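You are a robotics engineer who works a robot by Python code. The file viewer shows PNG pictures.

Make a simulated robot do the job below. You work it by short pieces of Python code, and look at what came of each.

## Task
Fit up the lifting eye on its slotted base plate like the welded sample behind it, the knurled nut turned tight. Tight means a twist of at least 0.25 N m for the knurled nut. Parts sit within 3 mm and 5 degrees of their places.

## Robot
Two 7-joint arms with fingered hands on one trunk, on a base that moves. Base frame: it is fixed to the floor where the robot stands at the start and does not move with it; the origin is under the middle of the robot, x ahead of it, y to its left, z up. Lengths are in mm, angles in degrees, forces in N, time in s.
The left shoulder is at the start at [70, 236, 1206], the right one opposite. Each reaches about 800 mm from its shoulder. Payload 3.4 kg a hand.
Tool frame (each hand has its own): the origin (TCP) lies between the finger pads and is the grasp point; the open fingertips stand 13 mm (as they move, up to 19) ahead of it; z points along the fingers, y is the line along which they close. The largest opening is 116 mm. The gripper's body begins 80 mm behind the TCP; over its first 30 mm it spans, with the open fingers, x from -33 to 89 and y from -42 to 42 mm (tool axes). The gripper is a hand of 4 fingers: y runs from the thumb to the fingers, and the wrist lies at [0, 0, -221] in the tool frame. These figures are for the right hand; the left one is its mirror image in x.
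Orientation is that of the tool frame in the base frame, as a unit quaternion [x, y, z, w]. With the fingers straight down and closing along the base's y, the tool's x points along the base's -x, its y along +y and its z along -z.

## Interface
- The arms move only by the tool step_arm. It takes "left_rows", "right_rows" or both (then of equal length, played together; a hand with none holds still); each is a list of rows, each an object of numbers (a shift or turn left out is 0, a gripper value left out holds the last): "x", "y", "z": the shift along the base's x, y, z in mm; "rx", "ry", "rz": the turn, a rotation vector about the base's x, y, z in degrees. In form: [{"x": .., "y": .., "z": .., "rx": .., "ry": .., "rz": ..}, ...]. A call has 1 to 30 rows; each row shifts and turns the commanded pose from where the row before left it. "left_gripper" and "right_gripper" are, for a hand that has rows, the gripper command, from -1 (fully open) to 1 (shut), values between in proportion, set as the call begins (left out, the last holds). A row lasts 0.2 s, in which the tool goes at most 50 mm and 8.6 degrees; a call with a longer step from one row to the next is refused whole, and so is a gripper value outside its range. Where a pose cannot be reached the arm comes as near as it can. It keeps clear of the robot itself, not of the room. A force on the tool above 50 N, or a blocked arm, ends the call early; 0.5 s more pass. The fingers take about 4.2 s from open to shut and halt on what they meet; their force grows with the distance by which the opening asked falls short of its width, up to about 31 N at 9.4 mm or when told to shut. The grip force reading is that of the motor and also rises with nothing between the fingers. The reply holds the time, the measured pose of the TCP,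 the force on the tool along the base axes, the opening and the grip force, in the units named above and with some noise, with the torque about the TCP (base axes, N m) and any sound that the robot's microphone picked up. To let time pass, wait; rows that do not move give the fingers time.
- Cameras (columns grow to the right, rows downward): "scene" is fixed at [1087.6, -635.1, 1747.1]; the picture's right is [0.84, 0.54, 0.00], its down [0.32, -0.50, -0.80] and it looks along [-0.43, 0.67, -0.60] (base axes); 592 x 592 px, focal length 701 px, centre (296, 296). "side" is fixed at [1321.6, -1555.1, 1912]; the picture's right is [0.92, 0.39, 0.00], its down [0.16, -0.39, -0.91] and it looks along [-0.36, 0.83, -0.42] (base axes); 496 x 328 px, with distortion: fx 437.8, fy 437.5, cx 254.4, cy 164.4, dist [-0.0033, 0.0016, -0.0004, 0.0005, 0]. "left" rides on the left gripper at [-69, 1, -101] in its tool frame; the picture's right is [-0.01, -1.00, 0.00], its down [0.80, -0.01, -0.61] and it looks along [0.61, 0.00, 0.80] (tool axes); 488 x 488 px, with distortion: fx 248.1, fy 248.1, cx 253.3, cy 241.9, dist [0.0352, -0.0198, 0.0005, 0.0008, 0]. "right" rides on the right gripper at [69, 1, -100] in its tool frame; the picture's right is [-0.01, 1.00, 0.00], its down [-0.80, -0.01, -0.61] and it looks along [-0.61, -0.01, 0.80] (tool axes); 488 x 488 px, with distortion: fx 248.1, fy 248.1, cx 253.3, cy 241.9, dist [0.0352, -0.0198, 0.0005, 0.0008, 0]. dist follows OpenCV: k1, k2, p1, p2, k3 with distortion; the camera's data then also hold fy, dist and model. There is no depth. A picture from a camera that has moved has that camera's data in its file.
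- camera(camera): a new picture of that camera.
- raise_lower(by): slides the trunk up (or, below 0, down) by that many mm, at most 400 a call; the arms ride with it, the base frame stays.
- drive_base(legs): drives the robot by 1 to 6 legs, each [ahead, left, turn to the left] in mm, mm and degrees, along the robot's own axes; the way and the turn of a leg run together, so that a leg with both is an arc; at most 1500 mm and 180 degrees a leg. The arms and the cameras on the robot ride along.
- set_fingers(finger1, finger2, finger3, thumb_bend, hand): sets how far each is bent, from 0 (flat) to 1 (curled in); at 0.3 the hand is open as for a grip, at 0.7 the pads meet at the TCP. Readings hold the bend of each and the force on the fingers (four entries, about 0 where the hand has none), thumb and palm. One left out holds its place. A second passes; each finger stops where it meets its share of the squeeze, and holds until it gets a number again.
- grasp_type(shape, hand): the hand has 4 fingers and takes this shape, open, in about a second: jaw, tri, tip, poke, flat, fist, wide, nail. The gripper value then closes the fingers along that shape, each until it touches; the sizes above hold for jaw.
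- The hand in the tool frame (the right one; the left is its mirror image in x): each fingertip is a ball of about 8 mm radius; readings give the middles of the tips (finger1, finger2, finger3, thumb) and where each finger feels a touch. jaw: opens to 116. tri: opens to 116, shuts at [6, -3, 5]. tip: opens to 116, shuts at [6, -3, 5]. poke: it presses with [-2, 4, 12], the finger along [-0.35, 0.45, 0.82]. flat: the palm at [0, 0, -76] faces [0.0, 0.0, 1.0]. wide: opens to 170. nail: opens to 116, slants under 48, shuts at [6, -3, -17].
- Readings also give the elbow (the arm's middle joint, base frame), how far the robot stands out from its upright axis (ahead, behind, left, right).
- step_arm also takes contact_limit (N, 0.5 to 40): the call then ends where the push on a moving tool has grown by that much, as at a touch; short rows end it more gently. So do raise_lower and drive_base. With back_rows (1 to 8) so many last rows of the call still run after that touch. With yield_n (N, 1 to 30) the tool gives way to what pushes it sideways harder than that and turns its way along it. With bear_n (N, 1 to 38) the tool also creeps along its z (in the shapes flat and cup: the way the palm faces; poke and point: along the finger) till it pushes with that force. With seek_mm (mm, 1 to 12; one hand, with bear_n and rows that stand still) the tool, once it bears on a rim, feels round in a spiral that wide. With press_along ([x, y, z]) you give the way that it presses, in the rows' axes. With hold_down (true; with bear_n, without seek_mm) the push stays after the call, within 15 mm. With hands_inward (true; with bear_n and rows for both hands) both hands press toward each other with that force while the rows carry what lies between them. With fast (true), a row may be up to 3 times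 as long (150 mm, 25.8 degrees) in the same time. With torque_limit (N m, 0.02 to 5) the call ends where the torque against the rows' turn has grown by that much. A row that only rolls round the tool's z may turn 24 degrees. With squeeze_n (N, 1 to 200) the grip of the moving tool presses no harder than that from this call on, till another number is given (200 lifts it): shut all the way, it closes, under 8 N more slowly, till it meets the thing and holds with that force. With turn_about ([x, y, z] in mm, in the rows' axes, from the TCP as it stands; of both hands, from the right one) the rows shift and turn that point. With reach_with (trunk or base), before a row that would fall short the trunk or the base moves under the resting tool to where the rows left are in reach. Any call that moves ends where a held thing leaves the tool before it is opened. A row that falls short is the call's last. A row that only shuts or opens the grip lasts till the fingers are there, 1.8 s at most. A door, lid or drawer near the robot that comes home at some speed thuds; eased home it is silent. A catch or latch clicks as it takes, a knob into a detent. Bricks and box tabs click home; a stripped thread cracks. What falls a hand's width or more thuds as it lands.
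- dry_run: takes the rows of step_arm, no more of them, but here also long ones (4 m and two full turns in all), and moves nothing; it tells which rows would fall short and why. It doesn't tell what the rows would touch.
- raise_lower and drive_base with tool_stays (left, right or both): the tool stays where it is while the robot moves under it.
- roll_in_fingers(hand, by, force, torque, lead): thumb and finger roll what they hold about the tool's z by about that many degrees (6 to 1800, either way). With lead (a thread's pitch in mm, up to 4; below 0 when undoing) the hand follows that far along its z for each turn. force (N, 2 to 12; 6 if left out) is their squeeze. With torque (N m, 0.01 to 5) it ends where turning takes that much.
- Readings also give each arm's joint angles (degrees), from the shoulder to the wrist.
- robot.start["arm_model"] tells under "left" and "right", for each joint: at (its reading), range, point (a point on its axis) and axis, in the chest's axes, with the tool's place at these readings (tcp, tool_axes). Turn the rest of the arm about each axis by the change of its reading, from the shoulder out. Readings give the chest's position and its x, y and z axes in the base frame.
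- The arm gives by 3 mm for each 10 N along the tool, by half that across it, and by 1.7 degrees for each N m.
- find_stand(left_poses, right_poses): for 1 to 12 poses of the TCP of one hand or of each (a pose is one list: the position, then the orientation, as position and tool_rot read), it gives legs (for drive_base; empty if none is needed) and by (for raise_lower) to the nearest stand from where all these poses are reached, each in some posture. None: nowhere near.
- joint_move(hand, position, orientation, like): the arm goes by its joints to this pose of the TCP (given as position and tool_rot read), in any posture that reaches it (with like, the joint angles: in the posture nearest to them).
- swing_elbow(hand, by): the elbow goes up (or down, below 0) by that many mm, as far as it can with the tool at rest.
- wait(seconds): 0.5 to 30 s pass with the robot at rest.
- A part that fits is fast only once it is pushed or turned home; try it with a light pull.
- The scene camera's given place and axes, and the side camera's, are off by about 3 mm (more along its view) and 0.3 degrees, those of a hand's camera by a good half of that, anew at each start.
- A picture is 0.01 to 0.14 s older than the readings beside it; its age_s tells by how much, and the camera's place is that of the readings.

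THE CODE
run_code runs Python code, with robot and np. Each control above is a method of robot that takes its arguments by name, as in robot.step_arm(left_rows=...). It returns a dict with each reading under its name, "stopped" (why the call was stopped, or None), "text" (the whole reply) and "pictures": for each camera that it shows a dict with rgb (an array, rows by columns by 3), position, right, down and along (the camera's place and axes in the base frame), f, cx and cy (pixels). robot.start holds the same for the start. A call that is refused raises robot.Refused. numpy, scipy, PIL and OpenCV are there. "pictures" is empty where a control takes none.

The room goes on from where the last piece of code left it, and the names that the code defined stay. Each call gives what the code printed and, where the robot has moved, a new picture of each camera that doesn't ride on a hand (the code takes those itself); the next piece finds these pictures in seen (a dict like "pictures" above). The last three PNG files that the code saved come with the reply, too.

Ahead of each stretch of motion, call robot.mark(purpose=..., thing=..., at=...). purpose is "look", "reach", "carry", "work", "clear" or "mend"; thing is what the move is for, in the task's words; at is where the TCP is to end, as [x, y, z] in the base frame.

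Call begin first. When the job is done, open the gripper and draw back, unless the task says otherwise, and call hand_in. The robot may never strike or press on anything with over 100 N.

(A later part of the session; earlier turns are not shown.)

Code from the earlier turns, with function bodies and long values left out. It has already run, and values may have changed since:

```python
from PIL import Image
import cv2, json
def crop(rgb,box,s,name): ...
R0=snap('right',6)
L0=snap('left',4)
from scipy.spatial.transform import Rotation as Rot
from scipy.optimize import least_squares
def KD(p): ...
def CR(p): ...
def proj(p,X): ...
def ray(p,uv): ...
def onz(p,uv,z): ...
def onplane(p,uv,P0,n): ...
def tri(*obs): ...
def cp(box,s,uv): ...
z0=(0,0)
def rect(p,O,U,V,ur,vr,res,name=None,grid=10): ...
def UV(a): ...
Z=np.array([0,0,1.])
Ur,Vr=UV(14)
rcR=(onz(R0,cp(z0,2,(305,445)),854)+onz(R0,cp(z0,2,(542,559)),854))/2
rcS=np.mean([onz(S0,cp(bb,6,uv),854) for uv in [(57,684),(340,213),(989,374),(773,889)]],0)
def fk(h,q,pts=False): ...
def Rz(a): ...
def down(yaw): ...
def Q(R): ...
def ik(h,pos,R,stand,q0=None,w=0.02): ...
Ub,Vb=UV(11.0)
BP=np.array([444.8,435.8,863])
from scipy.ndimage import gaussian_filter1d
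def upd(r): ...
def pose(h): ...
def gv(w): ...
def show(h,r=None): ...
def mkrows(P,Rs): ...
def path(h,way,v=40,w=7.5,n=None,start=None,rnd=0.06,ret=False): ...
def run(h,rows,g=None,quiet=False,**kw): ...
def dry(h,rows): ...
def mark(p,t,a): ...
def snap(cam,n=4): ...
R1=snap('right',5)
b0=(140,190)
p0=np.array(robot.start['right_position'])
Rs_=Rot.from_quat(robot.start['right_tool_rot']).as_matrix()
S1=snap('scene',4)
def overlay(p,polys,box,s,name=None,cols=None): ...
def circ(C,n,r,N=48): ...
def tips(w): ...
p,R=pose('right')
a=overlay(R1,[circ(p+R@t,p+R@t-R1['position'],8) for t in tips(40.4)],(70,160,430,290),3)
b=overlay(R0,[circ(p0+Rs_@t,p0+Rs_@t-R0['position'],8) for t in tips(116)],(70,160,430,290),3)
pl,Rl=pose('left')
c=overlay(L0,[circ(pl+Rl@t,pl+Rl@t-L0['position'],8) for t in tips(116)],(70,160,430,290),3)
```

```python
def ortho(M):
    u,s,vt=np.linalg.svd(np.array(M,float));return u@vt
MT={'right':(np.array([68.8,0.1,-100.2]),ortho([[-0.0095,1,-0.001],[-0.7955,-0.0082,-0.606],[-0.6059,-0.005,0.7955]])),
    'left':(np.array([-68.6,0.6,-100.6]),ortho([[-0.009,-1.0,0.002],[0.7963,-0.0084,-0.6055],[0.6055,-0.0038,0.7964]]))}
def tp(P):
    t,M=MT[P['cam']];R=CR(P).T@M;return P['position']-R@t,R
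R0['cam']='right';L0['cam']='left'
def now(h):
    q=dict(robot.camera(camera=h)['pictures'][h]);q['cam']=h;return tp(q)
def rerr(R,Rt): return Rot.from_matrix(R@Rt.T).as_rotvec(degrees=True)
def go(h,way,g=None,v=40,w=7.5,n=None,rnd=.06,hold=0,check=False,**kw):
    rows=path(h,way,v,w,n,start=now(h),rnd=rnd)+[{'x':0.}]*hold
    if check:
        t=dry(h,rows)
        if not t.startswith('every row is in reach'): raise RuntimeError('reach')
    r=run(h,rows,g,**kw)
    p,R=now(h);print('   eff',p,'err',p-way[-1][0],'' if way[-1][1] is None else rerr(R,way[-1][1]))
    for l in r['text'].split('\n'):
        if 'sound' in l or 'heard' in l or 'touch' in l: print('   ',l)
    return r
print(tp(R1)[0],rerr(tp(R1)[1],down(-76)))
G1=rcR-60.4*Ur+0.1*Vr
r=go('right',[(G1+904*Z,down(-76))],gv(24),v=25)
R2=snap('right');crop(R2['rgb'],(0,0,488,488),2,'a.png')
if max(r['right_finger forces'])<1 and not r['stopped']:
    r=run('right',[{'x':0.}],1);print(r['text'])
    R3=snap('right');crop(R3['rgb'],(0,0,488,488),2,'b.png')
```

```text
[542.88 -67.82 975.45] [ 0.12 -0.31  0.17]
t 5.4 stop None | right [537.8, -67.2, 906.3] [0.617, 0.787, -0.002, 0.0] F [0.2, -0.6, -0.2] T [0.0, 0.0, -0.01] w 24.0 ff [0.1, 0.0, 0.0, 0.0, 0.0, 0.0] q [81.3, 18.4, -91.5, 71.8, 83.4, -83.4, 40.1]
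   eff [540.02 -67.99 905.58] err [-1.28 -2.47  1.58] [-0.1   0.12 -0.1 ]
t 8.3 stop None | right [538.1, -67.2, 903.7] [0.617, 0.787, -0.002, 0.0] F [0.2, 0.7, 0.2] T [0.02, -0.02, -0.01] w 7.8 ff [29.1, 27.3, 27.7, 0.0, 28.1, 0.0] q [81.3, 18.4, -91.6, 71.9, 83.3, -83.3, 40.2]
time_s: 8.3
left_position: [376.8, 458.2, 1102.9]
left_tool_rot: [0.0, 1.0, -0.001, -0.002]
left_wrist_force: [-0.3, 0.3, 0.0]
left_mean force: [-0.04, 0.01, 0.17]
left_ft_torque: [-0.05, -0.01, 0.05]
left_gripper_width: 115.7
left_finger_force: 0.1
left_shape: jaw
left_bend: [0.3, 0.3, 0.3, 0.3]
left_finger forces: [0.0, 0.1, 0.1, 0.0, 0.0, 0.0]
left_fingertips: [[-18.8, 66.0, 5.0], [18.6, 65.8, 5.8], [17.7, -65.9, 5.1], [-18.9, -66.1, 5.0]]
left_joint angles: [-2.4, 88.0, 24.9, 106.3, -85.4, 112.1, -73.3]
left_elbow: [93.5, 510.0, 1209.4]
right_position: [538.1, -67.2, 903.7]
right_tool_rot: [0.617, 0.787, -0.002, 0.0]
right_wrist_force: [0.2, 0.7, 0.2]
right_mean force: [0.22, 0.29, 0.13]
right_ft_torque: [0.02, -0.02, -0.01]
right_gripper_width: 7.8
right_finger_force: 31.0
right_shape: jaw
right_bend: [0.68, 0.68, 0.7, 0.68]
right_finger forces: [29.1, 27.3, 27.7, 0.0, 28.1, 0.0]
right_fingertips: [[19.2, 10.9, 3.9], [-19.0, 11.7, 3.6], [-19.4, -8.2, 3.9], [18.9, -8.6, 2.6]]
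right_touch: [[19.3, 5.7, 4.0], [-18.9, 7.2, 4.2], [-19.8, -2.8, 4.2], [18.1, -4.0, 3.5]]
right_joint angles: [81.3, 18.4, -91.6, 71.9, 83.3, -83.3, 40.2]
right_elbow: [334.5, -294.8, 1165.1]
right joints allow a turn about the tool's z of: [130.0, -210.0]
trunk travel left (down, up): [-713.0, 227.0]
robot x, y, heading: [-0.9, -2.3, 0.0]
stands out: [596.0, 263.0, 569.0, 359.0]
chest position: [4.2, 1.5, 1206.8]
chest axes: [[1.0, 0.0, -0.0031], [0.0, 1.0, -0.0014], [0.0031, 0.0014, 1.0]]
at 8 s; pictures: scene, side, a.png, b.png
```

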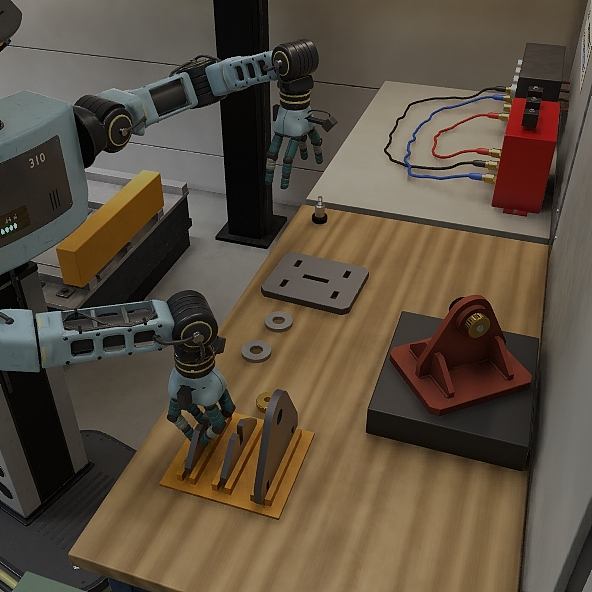

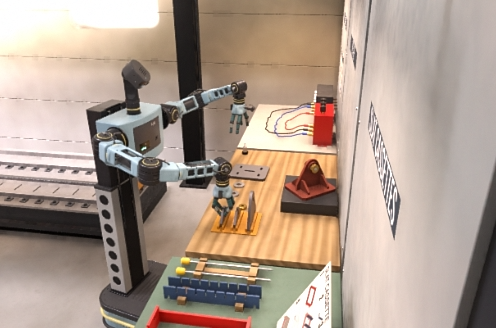

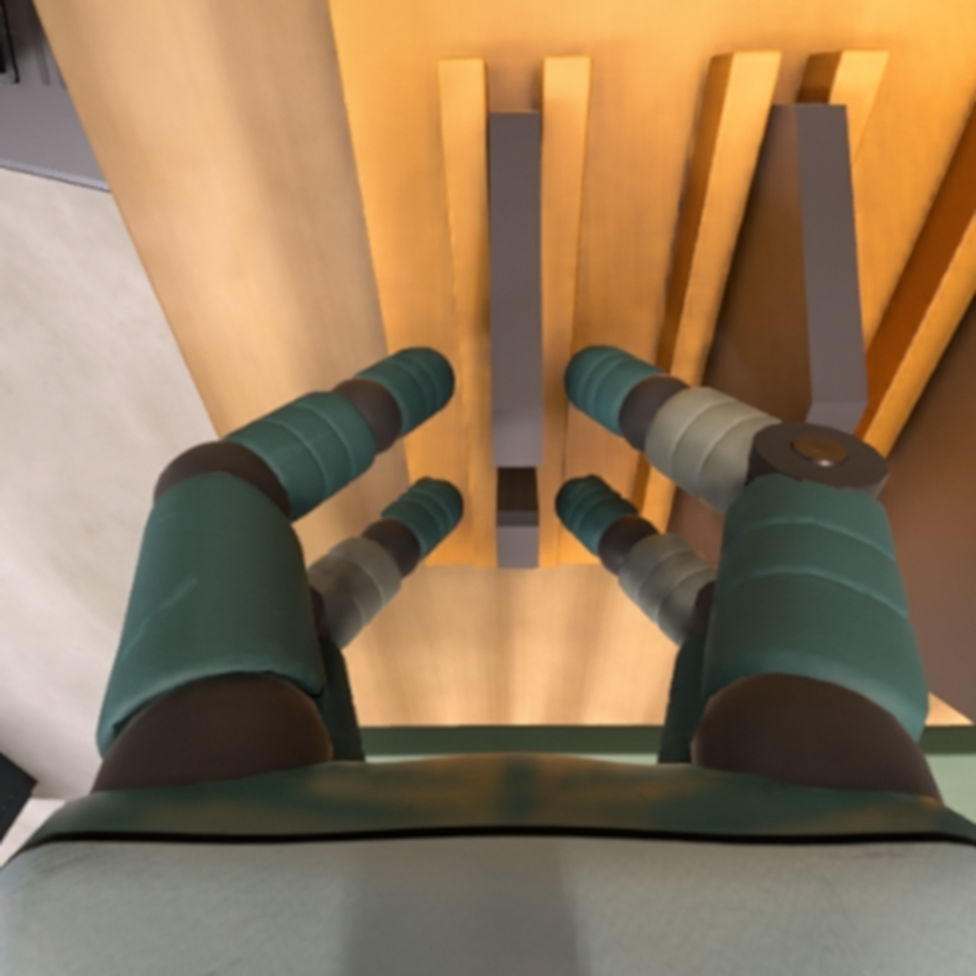

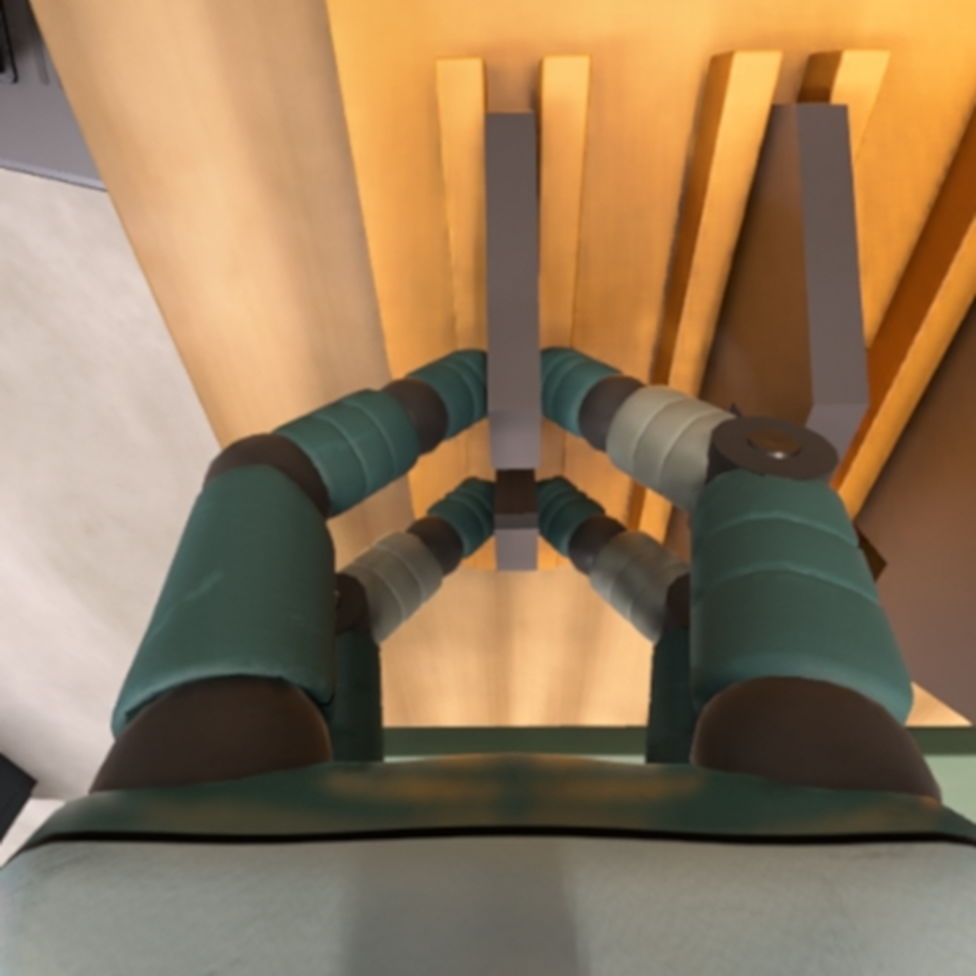

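```python
GF=BP+58.3*Ub;GN=BP-58.3*Ub
mark('carry','first gusset',GF+38*Z)
p,R=now('right')
r=go('right',[(p+40*Z,R),((450,-88,975),down(-95))],v=25,w=6,rnd=.05,check=True)
R4=snap('right');S4=snap('scene');crop(R4['rgb'],(0,0,488,488),2,'a.png');crop(S4['rgb'],(90,320,250,480),6,'b.png')
if not r['stopped'] and r['right_gripper_width']>5:
    r=upd(robot.drive_base(legs=[[103,402,16]]));show('right');print(r['robot x, y, heading'])
    R5=snap('right');crop(R5['rgb'],(0,0,488,488),2,'c.png')
```

```text
8 rows: every row is in reach
right fingertips at the last pose, as now bent (base frame): [[461.0, -69.0, 970.0], [458.0, -106.0, 970.0], [439.0, -105.0, 970.0], [442.0, -67.0, 971.0]]
t 10.5 stop None | right [451.6, -86.2, 976.4] [0.736, 0.677, 0.002, 0.002] F [-0.3, -0.2, -4.1] T [0.0, 0.0, 0.01] w 7.7 ff [28.6, 27.4, 27.6, 0.0, 28.4, 0.0] q [88.8, 33.3, -89.3, 102.8, 88.7, -90.0, 74.4]
   eff [452.58 -86.41 975.94] err [2.58 1.59 0.94] [ 0.03 -0.24  0.3 ]
    right_touch: [[19.6, 7.1, 4.7], [-18.9, 7.0, 4.1], [-19.1, -3.3, 3.7], [18.7, -3.8, 2.3]]
t 13.3 stop None | right [499.9, 448.2, 977.0] [0.63, 0.776, 0.001, -0.001] F [-0.2, 0.3, -4.4] T [-0.02, 0.03, 0.0] w 7.8 ff [28.4, 27.4, 27.9, 0.0, 28.1, 0.1] q [88.7, 33.3, -89.3, 102.8, 88.8, -90.2, 74.8]
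[43.5, 402.8, 17.3]
at 13 s; pictures: scene, side, a.png, b.png, c.png
```

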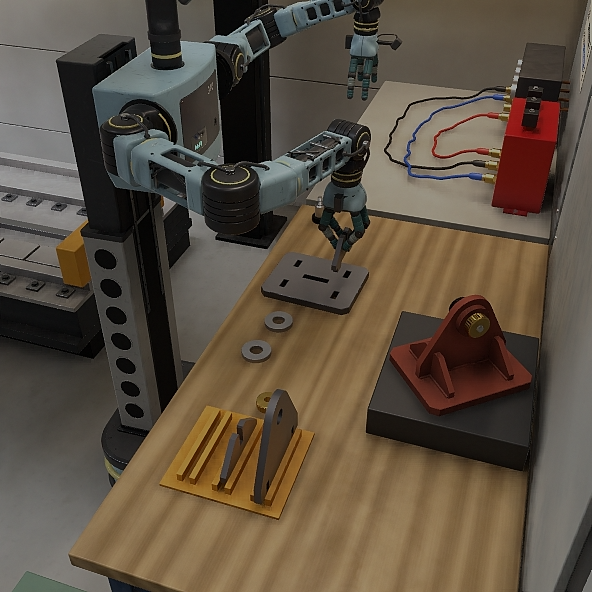

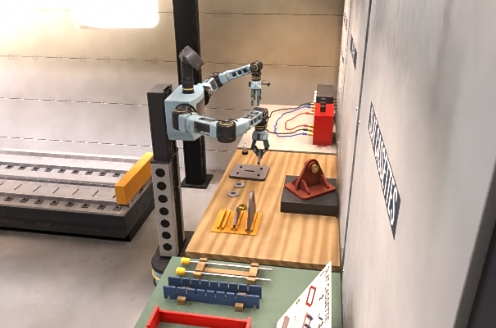

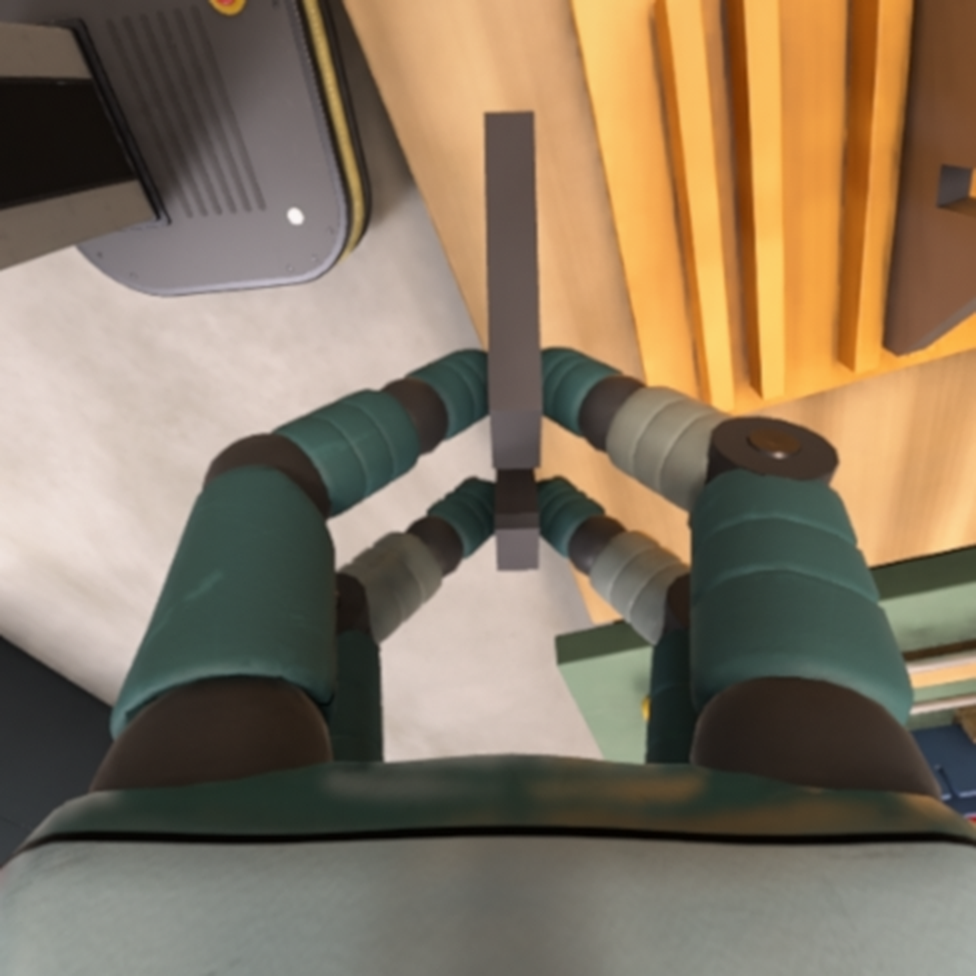

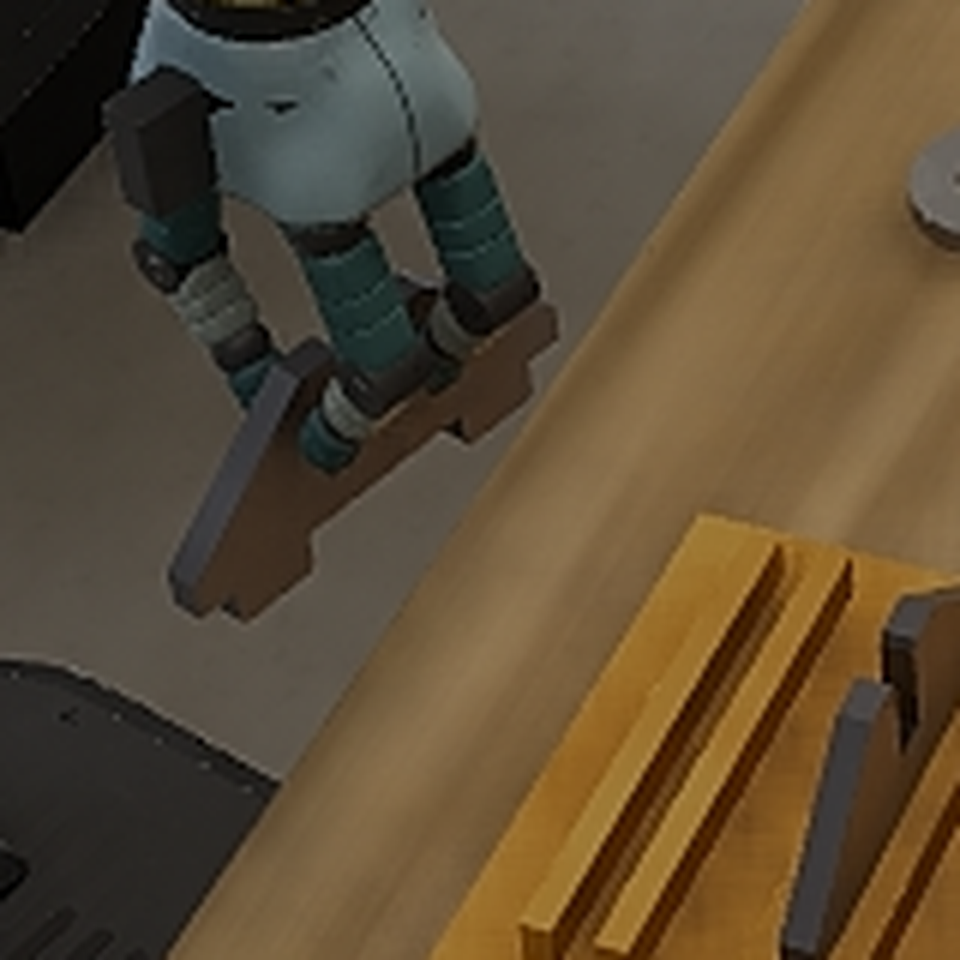

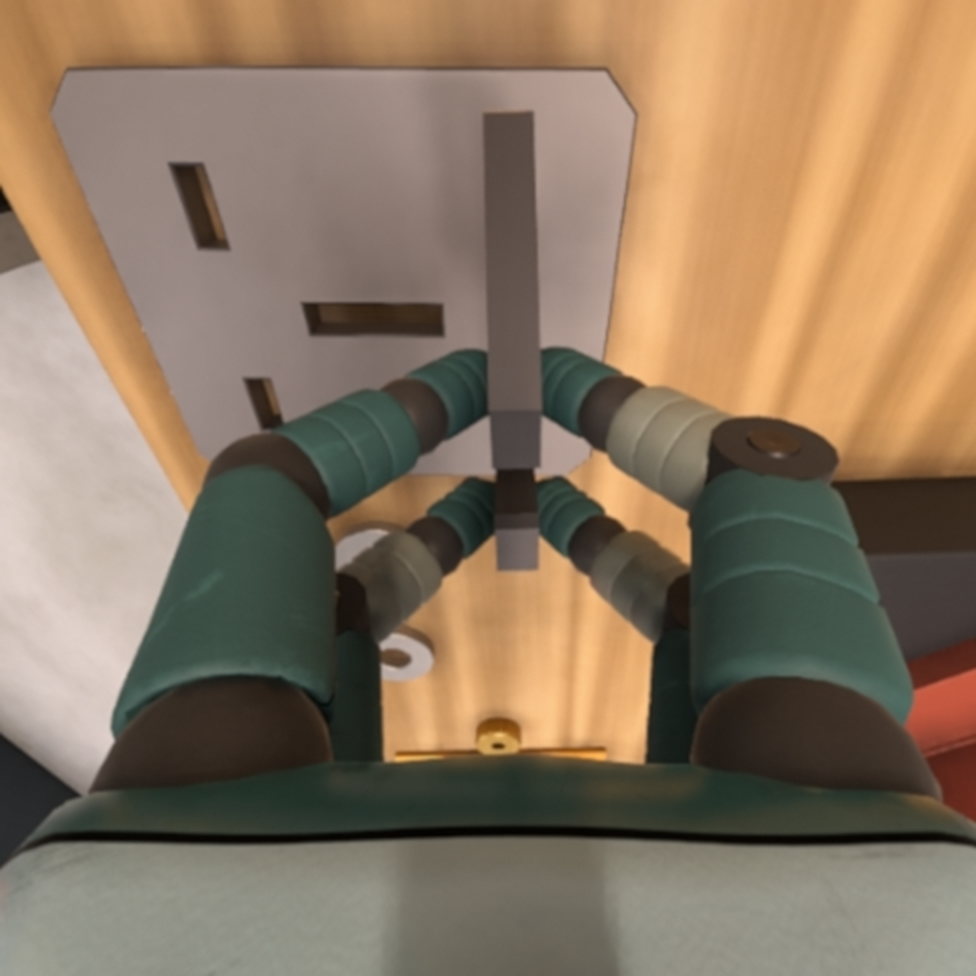

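```python
from scipy.ndimage import map_coordinates
def seg(a,b,n=6,m=0.15):
    a=np.array(a,float);b=np.array(b,float);t=np.linspace(m,1-m,n)[:,None];d=(b-a)/np.linalg.norm(b-a)
    return np.hstack([a+t*(b-a),np.tile(d,(n,1))])
def arc(C,A,B,r,a0,a1,n):
    t=np.radians(np.linspace(a0,a1,n))[:,None];A=np.array(A,float);B=np.array(B,float)
    return np.hstack([np.array(C)+r*(np.cos(t)*A+np.sin(t)*B),-np.sin(t)*A+np.cos(t)*B])
def xf(E,p,R): return np.hstack([E[:,:3]@R.T+p,E[:,3:]@R.T])
def findedges(P,E,rng,thr=3,mask=None):
    uv=proj(P,E[:,:3]);t=proj(P,E[:,:3]+.2*E[:,3:])-uv;t/=np.linalg.norm(t,axis=1)[:,None];n=np.c_[-t[:,1],t[:,0]]
    s=np.arange(-rng-1,rng+1.01,.1);pts=uv[:,None]+s[None,:,None]*n[:,None]
    im=P['rgb'].astype(float)
    pr=np.stack([map_coordinates(im[...,c],[pts[...,1],pts[...,0]],order=3,mode='nearest') for c in range(3)],-1)
    g=np.linalg.norm(gaussian_filter1d(pr,5,axis=1,order=1),axis=2)*10
    g2=g[:,10:-10];k=g2.argmax(1);ok=(g2.max(1)>thr)&(k>0)&(k<g2.shape[1]-1)
    H,W=im.shape[:2];ok&=(uv[:,0]>2)&(uv[:,0]<W-3)&(uv[:,1]>2)&(uv[:,1]<H-3)
    if mask is not None: ok&=mask[np.clip(uv[:,1].round().astype(int),0,H-1),np.clip(uv[:,0].round().astype(int),0,W-1)]==0
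    return uv+s[10:-10][k][:,None]*n,n,ok
def efit(items,x0,rngs=(4,2.5,1.5),prior=None,thr=3):
    # items: (picture or f(x)->picture, f(x)->edges, mask)
    x=np.array(x0,float)
    gp=lambda P,x:P(x) if callable(P) else P
    for rg in rngs:
        obs=[findedges(gp(P,x),f(x),rg,thr,m) for P,f,m in items]
        def res(y):
            o=[((proj(gp(P,y),f(y)[:,:3])-q)*n).sum(1)[ok] for (P,f,m),(q,n,ok) in zip(items,obs)]
            if prior: o.append(np.array(prior(y)))
            return np.concatenate(o)
        r=least_squares(res,x,loss='soft_l1',f_scale=.3);x=r.x
    try: sd=np.sqrt(np.diag(np.linalg.inv(r.jac.T@r.jac)))*max(.3,r.fun.std())
    except: sd=None
    print('fit',x,'sd',sd,'rms %.2f'%r.fun.std(),[int(o[2].sum()) for o in obs]);return x
def pmask(*polys,s=2):
    m=np.zeros((488,488),np.uint8)
    for p in polys: cv2.fillPoly(m,[(np.array(p)/s).astype(np.int32)],1)
    return m
def rectp(cu,cv,a,b): return np.array([[cu-a/2,cv-b/2,0],[cu+a/2,cv-b/2,0],[cu+a/2,cv+b/2,0],[cu-a/2,cv+b/2,0],[cu-a/2,cv-b/2,0]])
def basepolys(d):
    A,B,su,sv,sa,sb,ca,cb=d;c=12
    out=np.array([[-A+c,-B,0],[A-c,-B,0],[A,-B+c,0],[A,B-c,0],[A-c,B,0],[-A+c,B,0],[-A,B-c,0],[-A,-B+c,0],[-A+c,-B,0]])
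    return [out,rectp(0,0,ca,cb)]+[rectp(i*su,j*sv,sa,sb) for i in(-1,1) for j in(-1,1)]
BD=np.array([99.3,81.3,58.3,41,12.7,28.7,59,15])
def baseE(d,which=range(6)):
    E=[]
    for k,(P,P0) in enumerate(zip(basepolys(d),basepolys([99,81,58,41,13,29,59,15]))):
        if k in which:
            for i in range(len(P)-1): E.append(seg(P[i],P[i+1],int(np.clip(np.linalg.norm(P0[i+1]-P0[i])/4,3,24)),.08 if k==0 else .2))
    return np.vstack(E)
HM=[(0,976),(100,700),(195,440),(455,335),(575,335),(845,425),(976,800),(976,976)]
mG=pmask(HM,[(474,100),(545,100),(552,400),(478,400)])
fb=lambda x:xf(baseE(x[4:12]),x[:3],Rz(x[3]))
fbL=lambda x:xf(baseE(x[4:12]),x[:3]+x[12:15],Rz(x[3]+x[15]))
xb=efit([(R5,fb,mG),(L0,fbL,None)],np.r_[BP,11,BD,0,0,0,0],prior=lambda x:[(x[2]+x[14]/2-863)*3])
overlay(R5,[P@Rz(xb[3]).T+xb[:3] for P in basepolys(xb[4:12])],(10,20,340,260),3,'a.png')
# gusset geometry from R1,R2
for nm,a,b in [('toe',(502,100),(515,113)),('top far out',(504,286),(517,408)),('top far in',(504,332),(517,466)),('top near in',(505,380),(518,526)),('top near out',(506,416),(518,567)),('g2 toe',(698,97),(821,104)),('g2 top',(704,282),(838,401)),('rail',(536,65),(567,57))]:
    X,e=tri((R1,cp(z0,2,a)),(R2,cp(z0,2,b)));print(nm,(X-rcR)@Ur,(X-rcR)@Vr,X[2],e)
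p,R=tp(R4)
rect(S4,p+5*R[:,1]+(rcS-rcR),R[:,0],-R[:,2],(-90,90),(-70,40),.2,'b.png');
```

```text
fit [446.93 433.99 864.97  11.17  99.57  81.37  58.22  41.24  12.88  28.62
  58.93  14.46  -2.07   1.52  -3.96  -0.16] sd [0.06 0.06 0.14 0.04 0.08 0.06 0.07 0.08 0.09 0.15 0.19 0.11 0.11 0.08
 0.25 0.07] rms 0.25 [136, 141]
toe -60.73207950676434 66.28020204032694 946.9471042496816 [0.49, 0.49]
top far out -60.467241478384544 25.661348853775625 930.1119345577625 [0.18, 0.18]
top far in -60.50863624662609 11.511134215699975 927.3164089424649 [0.09, 0.09]
top near in -60.311523810187204 -4.418892253806911 926.94667915573 [0.05, 0.05]
top near out -60.1770617548777 -18.461533592461468 925.5751046211326 [0.14, 0.14]
g2 toe -0.8178184219006619 66.22786078717319 882.5840813464456 [0.67, 0.67]
g2 top -2.798898721890466 24.114817347217397 925.1298842814242 [0.7, 0.7]
rail -49.29554174384361 74.81939446183789 865.0385074093344 [0.75, 0.75]
at 13 s; pictures: a.png, b.png
```

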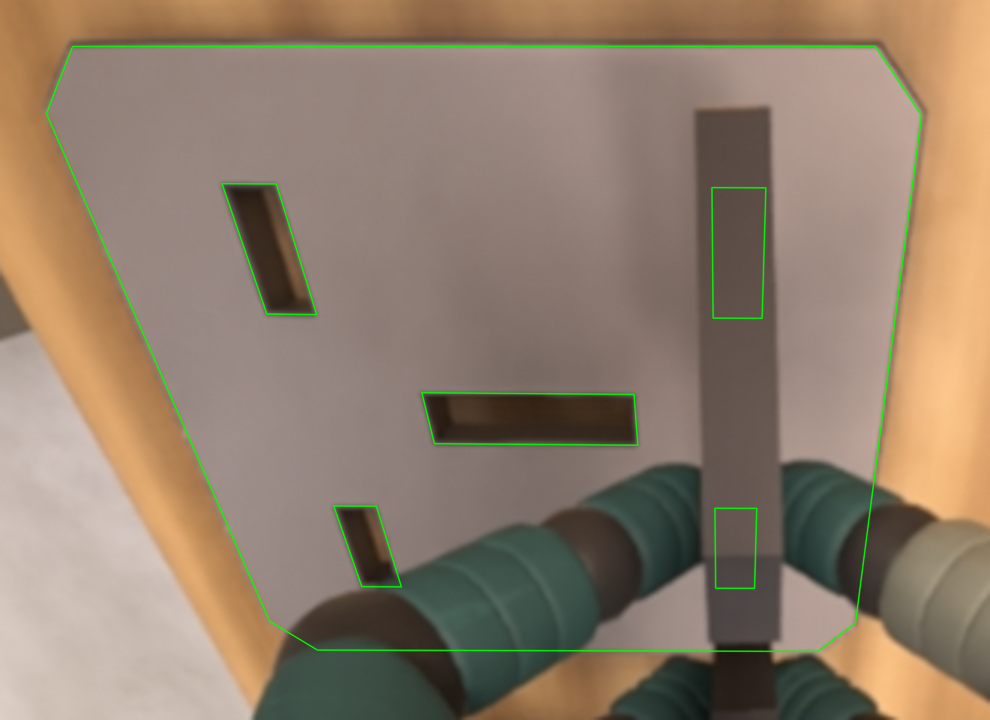

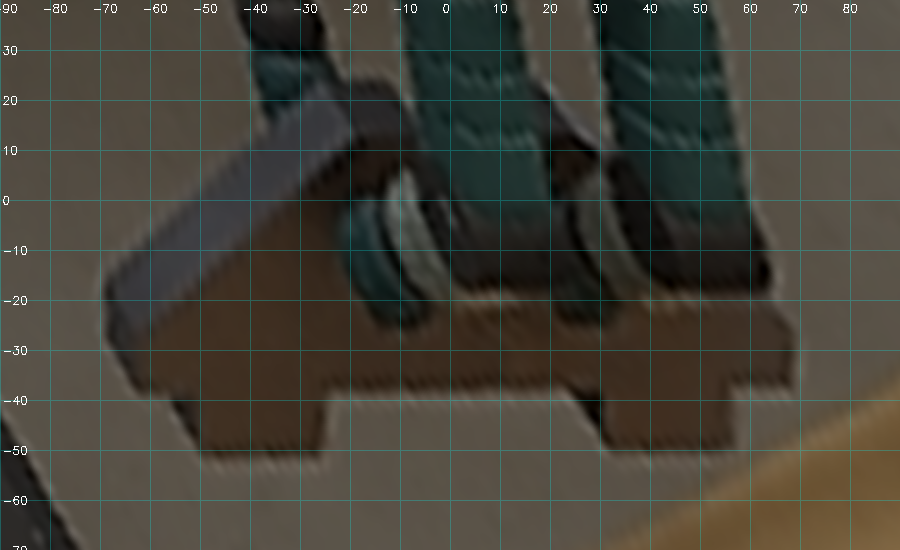

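```python
# gusset frame: x thickness (u), y length (v), z up, origin at its base line
gprof=np.array([(66.65,0),(66.65,10),(22.4,51),(8.45,51),(7.2,48),(7.2,21),(-7.2,21),(-7.2,48),(-8.45,51),(-22.4,51),(-66.65,10),(-66.65,0),(-54,0),(-54,-12),(-28,-12),(-28,0),(28,0),(28,-12),(54,-12),(54,0),(66.65,0)])
gpolys=[np.c_[np.full(len(gprof),s),gprof] for s in(-5,5)]+[np.array([[-5,*q],[5,*q]]) for q in gprof[[1,2,3,8,9]]]
gE=np.vstack([seg([-5,*q],[5,*q],6,.25) for q in gprof[[1,2,3,8,9]]]+[seg([s,66,10.6],[s,32,42.1],14,.05) for s in(-5,5)]+[seg([s,-10,51],[s,-22,51],5) for s in(-5,5)]+[seg([s,10,51],[s,18,51],5) for s in(-5,5)])
def RV(w): return Rot.from_rotvec(np.array(w,float),degrees=True).as_matrix()
def fitpose(P,E,p,R,sp=(5,5,5),sr=(1,1,1),mask=None,rngs=(5,3,1.5),thr=3):
    x=efit([(P,lambda x:xf(E,p+R@x[:3],R@RV(x[3:])),mask)],np.zeros(6),rngs,prior=lambda x:.3*x/np.r_[sp,sr],thr=thr)
    return p+R@x[:3],R@RV(x[3:])
BD=xb[4:12].copy()
def fitbase(P,mask,p=None,**k):
    return fitpose(P,baseE(BD),xb[:3] if p is None else p,Rz(11.15),sr=(.3,.3,1),mask=mask,**k)
pb,Rb=fitbase(R5,mG)
p,R=tp(R5);TG=np.array([[0,1,0],[1,0,0],[0,0,-1.]])
pg,Rg=fitpose(R5,gE,p+R@[2,1,36],R@TG,sr=(.4,1,1),thr=1.5)
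print('in tool',R.T@(pg-p),rerr(R.T@Rg,TG))
print('rel base',Rb.T@(pg-pb),rerr(Rb.T@Rg,np.eye(3)))
overlay(R5,[P@Rg.T+pg for P in gpolys],(200,40,320,300),4,'a.png');
```

```text
fit [ 0.02 -0.01 -0.06  0.06  0.05  0.01] sd [0.07 0.03 0.12 0.11 0.11 0.04] rms 0.27 [135]
fit [ 0.05 -1.36  0.94  0.42  0.53  0.74] sd [0.18 0.05 0.09 0.09 0.2  0.11] rms 0.15 [78]
in tool [ 0.64  1.05 35.06] [ 0.53  0.42 -0.74]
rel base [57.98  5.18 77.22] [0.4  0.46 1.55]
at 13 s; pictures: a.png
```

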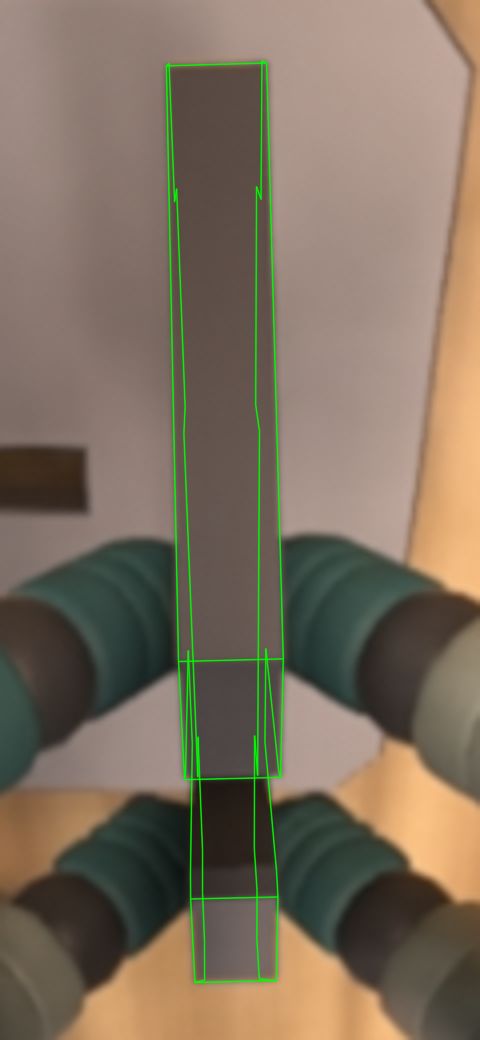

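```python
def rel(h,dp,dw=(0,0,0),g=None,v=20,w=5,n=None,hold=0,**kw):
    rows=path(h,[(np.array(dp,float),RV(dw))],v,w,n,start=(np.zeros(3),np.eye(3)))+[{'x':0.}]*hold
    r=run(h,rows,g,**kw)
    for l in r['text'].split('\n'):
        if not l.startswith(('left','right','chest','trunk','robot x','stands','time')): print('   ',l)
    if h+'_mean force' in r: print('   mean F',r[h+'_mean force'])
    return r
def corr(P,po,Ro,pt,Rt):
    p,R=tp(P);dR=Rt@Ro.T
    return pt+dR@(p-po)-p,Rot.from_matrix(dR).as_rotvec(degrees=True)
def intool(P,po,Ro):
    p,R=tp(P);return R.T@(po-p),R.T@Ro
def fromtool(P,io):
    p,R=tp(P);return p+R@io[0],R@io[1]
gin=intool(R5,pg,Rg)
dp,dw=corr(R5,pg,Rg,pb+Rb@[58.2,0,20],Rb);print(dp,dw)
r=rel('right',dp,dw)
def measg(P,u):
    global gin
    pb,Rb=fitbase(P,mG,rngs=(7,4,2,1.5))
    pg,Rg=fitpose(P,gE,*fromtool(P,gin),sr=(.3,1,1),thr=1.5);gin=intool(P,pg,Rg)
    print('base',pb,'rel base',Rb.T@(pg-pb)-[u,0,0],rerr(Rb.T@Rg,np.eye(3)))
    overlay(P,[q@Rg.T+pg for q in gpolys]+[q@Rb.T+pb for q in basepolys(BD)],(0,0,488,340),2,'a.png')
    return pb,Rb,pg,Rg
R6=snap('right');pb,Rb,pg,Rg=measg(R6,58.2)
```

```text
[  0.81  -4.77 -57.24] [-0.3  -0.53 -1.55]
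t 15.1 stop None | right [502.3, 444.7, 919.6] [0.639, 0.769, 0.003, 0.006] F [0.2, -0.5, -4.0] T [-0.02, 0.0, 0.01] w 7.8 ff [28.3, 28.0, 28.8, 0.0, 27.4, 0.0] q [83.2, 33.6, -92.8, 102.6, 82.2, -85.0, 76.1]
fit [ 1.57 -1.4   0.67  0.15  0.02 -0.04] sd [0.12 0.04 0.18 0.14 0.17 0.05] rms 0.44 [95]
fit [-0.09  0.05  0.02  0.06  0.12  0.14] sd [0.2  0.06 0.09 0.1  0.22 0.12] rms 0.22 [78]
base [448.74 432.92 865.63] rel base [-0.53  1.89 19.7 ] [-0.12  0.03  0.37]
at 15 s; pictures: scene, side, a.png
```

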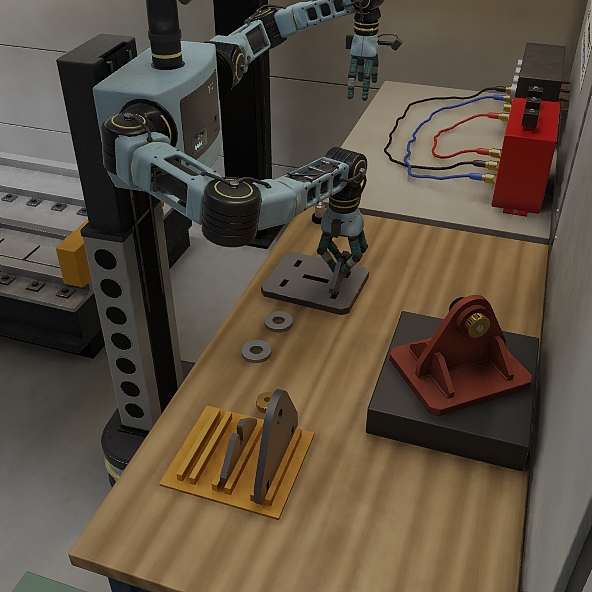

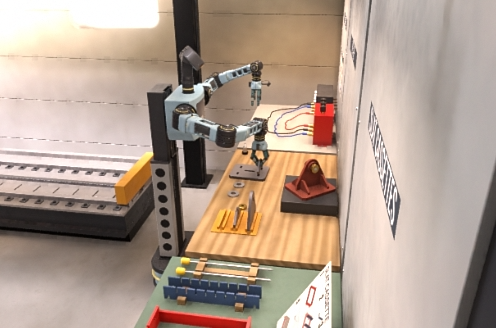

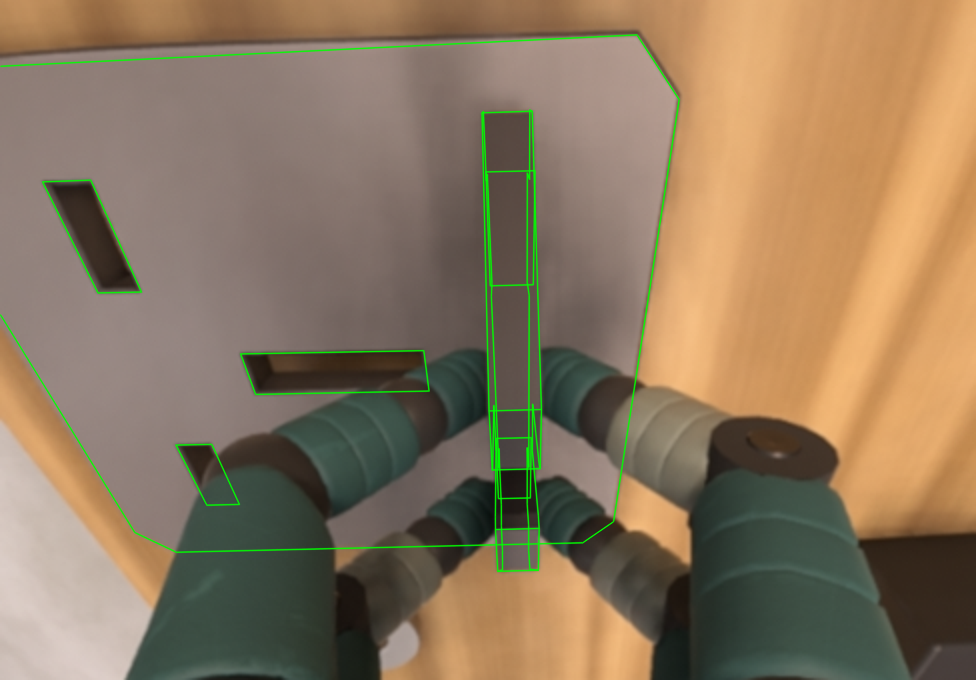

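```python
def R_(d,w=(0,0,0)): return dict(x=float(d[0]),y=float(d[1]),z=float(d[2]),rx=float(w[0]),ry=float(w[1]),rz=float(w[2]))
def extra(r,h):
    for l in r['text'].split('\n'):
        if not l.startswith(('left','right','chest','trunk','robot x','stands','time')): print('   ',l)
    if h+'_mean force' in r: print('   mean F',r[h+'_mean force'])
dp,dw=corr(R6,pg,Rg,pb+Rb@[58.2,0,16],Rb);print(dp,dw)
r=run('right',[R_(dp,dw)]+[R_(-2*Z)]*9,contact_limit=7);extra(r,'right')
R7=snap('right');pb,Rb,pg,Rg=measg(R7,58.2)
```

```text
[ 0.88 -1.81 -3.7 ] [ 0.13 -0.   -0.37]
t 17.9 stop stopped in row 10 (right hand): the force on the tool changed by as much as was asked; the commanded pose now lies on the row's line, as far along as the tool got | right [502.7, 445.2, 901.8] [0.642, 0.766, 0.001, 0.006] F [-0.7, 1.6, -3.0] T [0.03, 0.06, -0.05] w 7.9 ff [29.1, 27.8, 29.5, 0.0, 27.8, 0.0] q [81.2, 33.6, -93.6, 101.6, 80.3, -83.3, 76.0]
    stopped in row 10 (right hand): the force on the tool changed by as much as was asked; the commanded pose now lies on the row's line, as far along as the tool got
fit [-0.28 -0.91  1.6   0.25 -0.02 -0.05] sd [0.1  0.03 0.14 0.11 0.14 0.04] rms 0.39 [85]
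fit [-0.27  0.33  0.17  0.38  0.38  0.02] sd [0.2  0.05 0.09 0.09 0.23 0.12] rms 0.25 [77]
base [446.83 433.04 866.57] rel base [0.14 0.24 0.53] [ 0.29  0.6  -0.12]
at 18 s; pictures: scene, side, a.png
```

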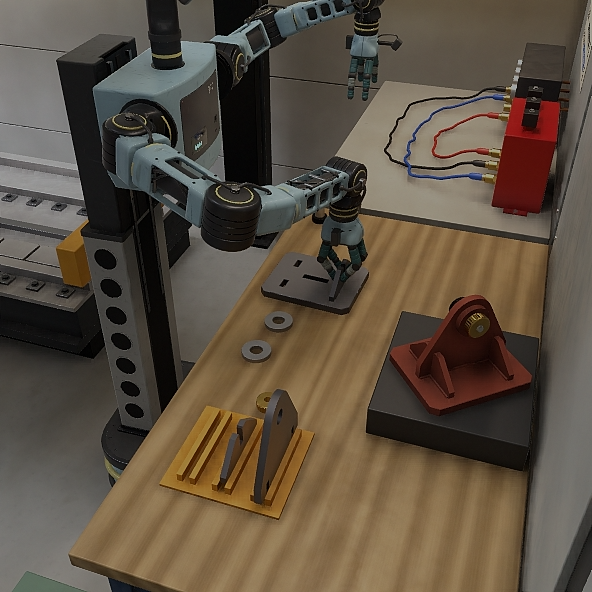

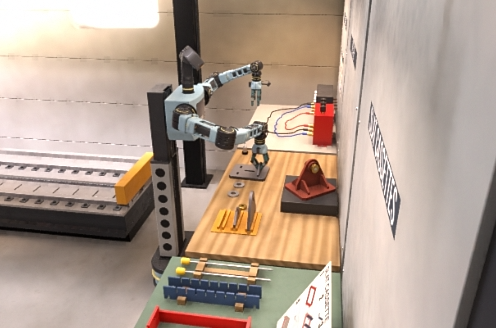

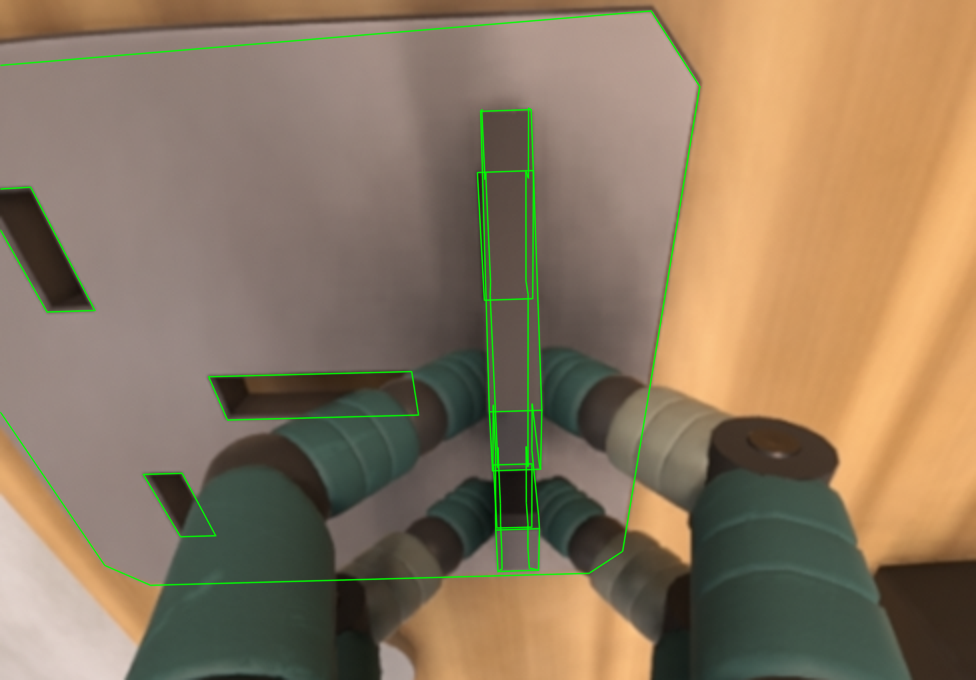

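```python
def go(h,way,g=None,v=40,w=7.5,n=None,rnd=.06,hold=0,check=True,**kw):
    rows=path(h,way,v,w,n,start=now(h),rnd=rnd)+[{'x':0.}]*hold
    if check:
        t=robot.dry_run(**{h+'_rows':rows})['text']
        if not t.startswith('every row is in reach'): print(t);raise RuntimeError('reach')
    r=run(h,rows,g,**kw);extra(r,h)
    p,R=now(h);print('   eff',p,'err',p-way[-1][0],'' if way[-1][1] is None else rerr(R,way[-1][1]))
    return r
p,R=now('right')
mark('clear','first gusset',p+60*Z)
r=run('right',[{'x':0.}],gv(22))
G2=rcR+0.2*Ur+.2*Vr
mark('reach','second gusset',G2+904*Z)
r=go('right',[(p+75*Z,R),(G2+985*Z-2*Ur,down(-76))],rnd=.03)
R8=snap('right');crop(R8['rgb'],(0,0,488,488),2,'a.png')
```

```text
t 18.9 stop None | right [502.9, 444.5, 900.6] [0.642, 0.766, 0.001, 0.007] F [0.4, 0.1, 1.0] T [0.0, 0.02, -0.01] w 23.8 ff [0.0, 0.0, 0.1, 0.0, 0.0, 0.0] q [81.1, 33.4, -93.7, 101.4, 80.2, -83.3, 76.0]
t 23.0 stop None | right [595.4, -49.2, 985.3] [0.616, 0.788, 0.002, 0.0] F [0.5, 0.7, -0.5] T [0.0, 0.01, 0.0] w 22.9 ff [0.0, 0.1, 0.0, 0.0, 0.0, 0.1] q [80.5, 90.1, -79.9, 79.4, 90.2, -90.4, -7.5]
   eff [597.91 -50.9  985.04] err [-0.23  0.34  0.04] [ 0.14 -0.02  0.1 ]
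at 23 s; pictures: scene, side, a.png
```

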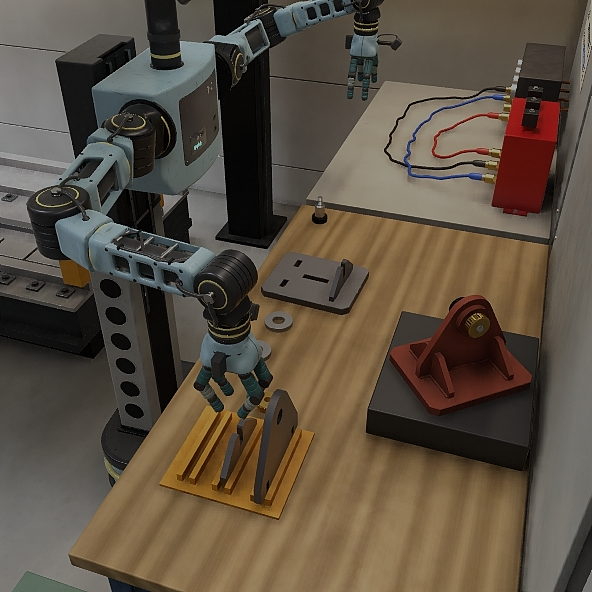

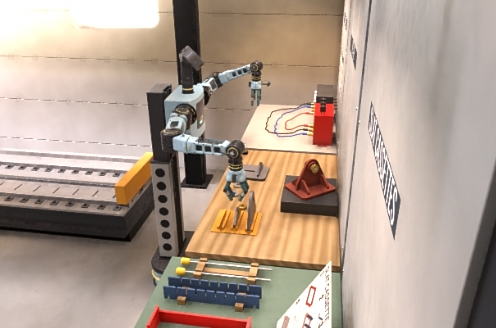

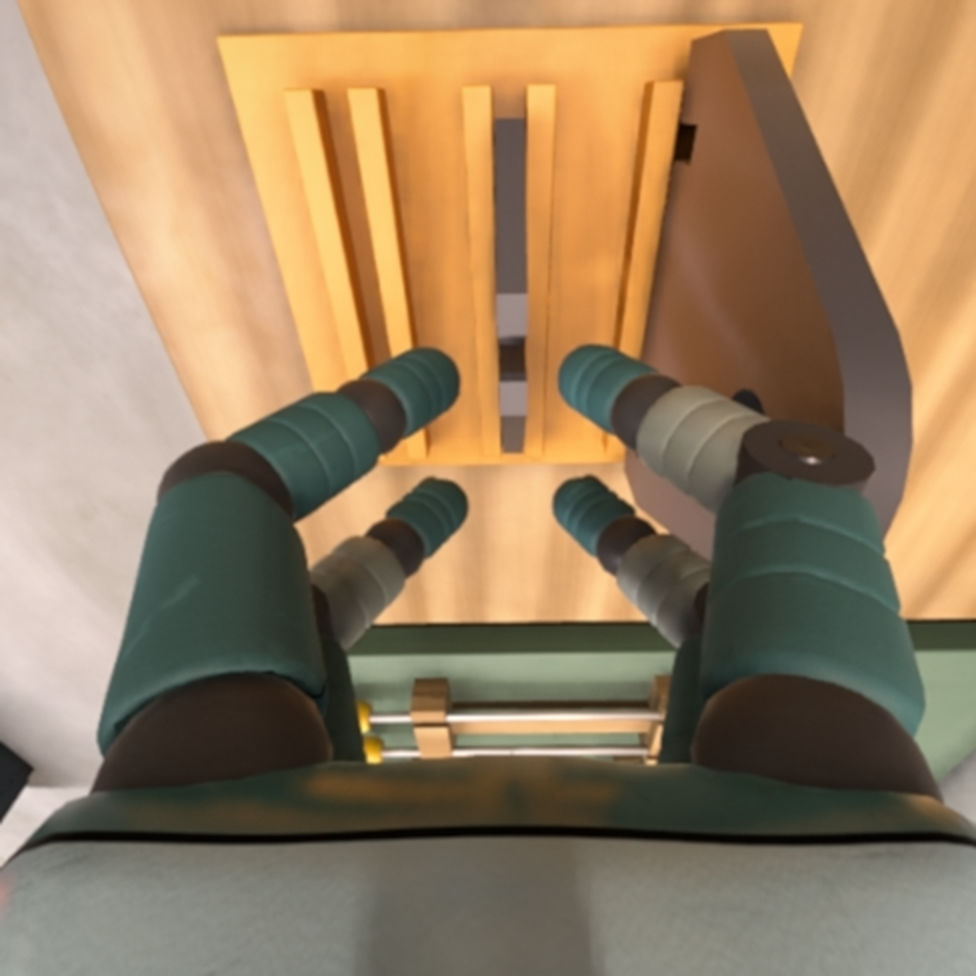

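```python
pg2,Rg2=fitpose(R8,gE,G2+868*Z,Rz(14),sp=(3,3,1.5),sr=(.3,1,1),thr=1.5)
print(pg2,intool(R8,pg2,Rg2)[0],rerr(Rg2,Rz(14)))
a=rect(R0,rcR+59.7*Ur,Vr,Z,(-100,100),(860,1030),.2,'a.png')
off=pg2-(G2+868*Z)
b=rect(R8,rcR+59.7*Ur+off,Vr,Z,(-100,100),(860,1030),.2,'b.png')
c=rect(R1,rcR+59.7*Ur,Vr,Z,(-100,100),(860,1030),.2,'c.png')
```

```text
fit [-2.02 -1.38  0.8   0.19  1.48  0.42] sd [0.93 0.15 0.52 0.28 0.99 0.58] rms 0.53 [75]
[598.45 -52.58 868.8 ] [ -2.04  -0.   116.24] [-0.18  1.48  0.42]
at 23 s; pictures: a.png, b.png, c.png
```

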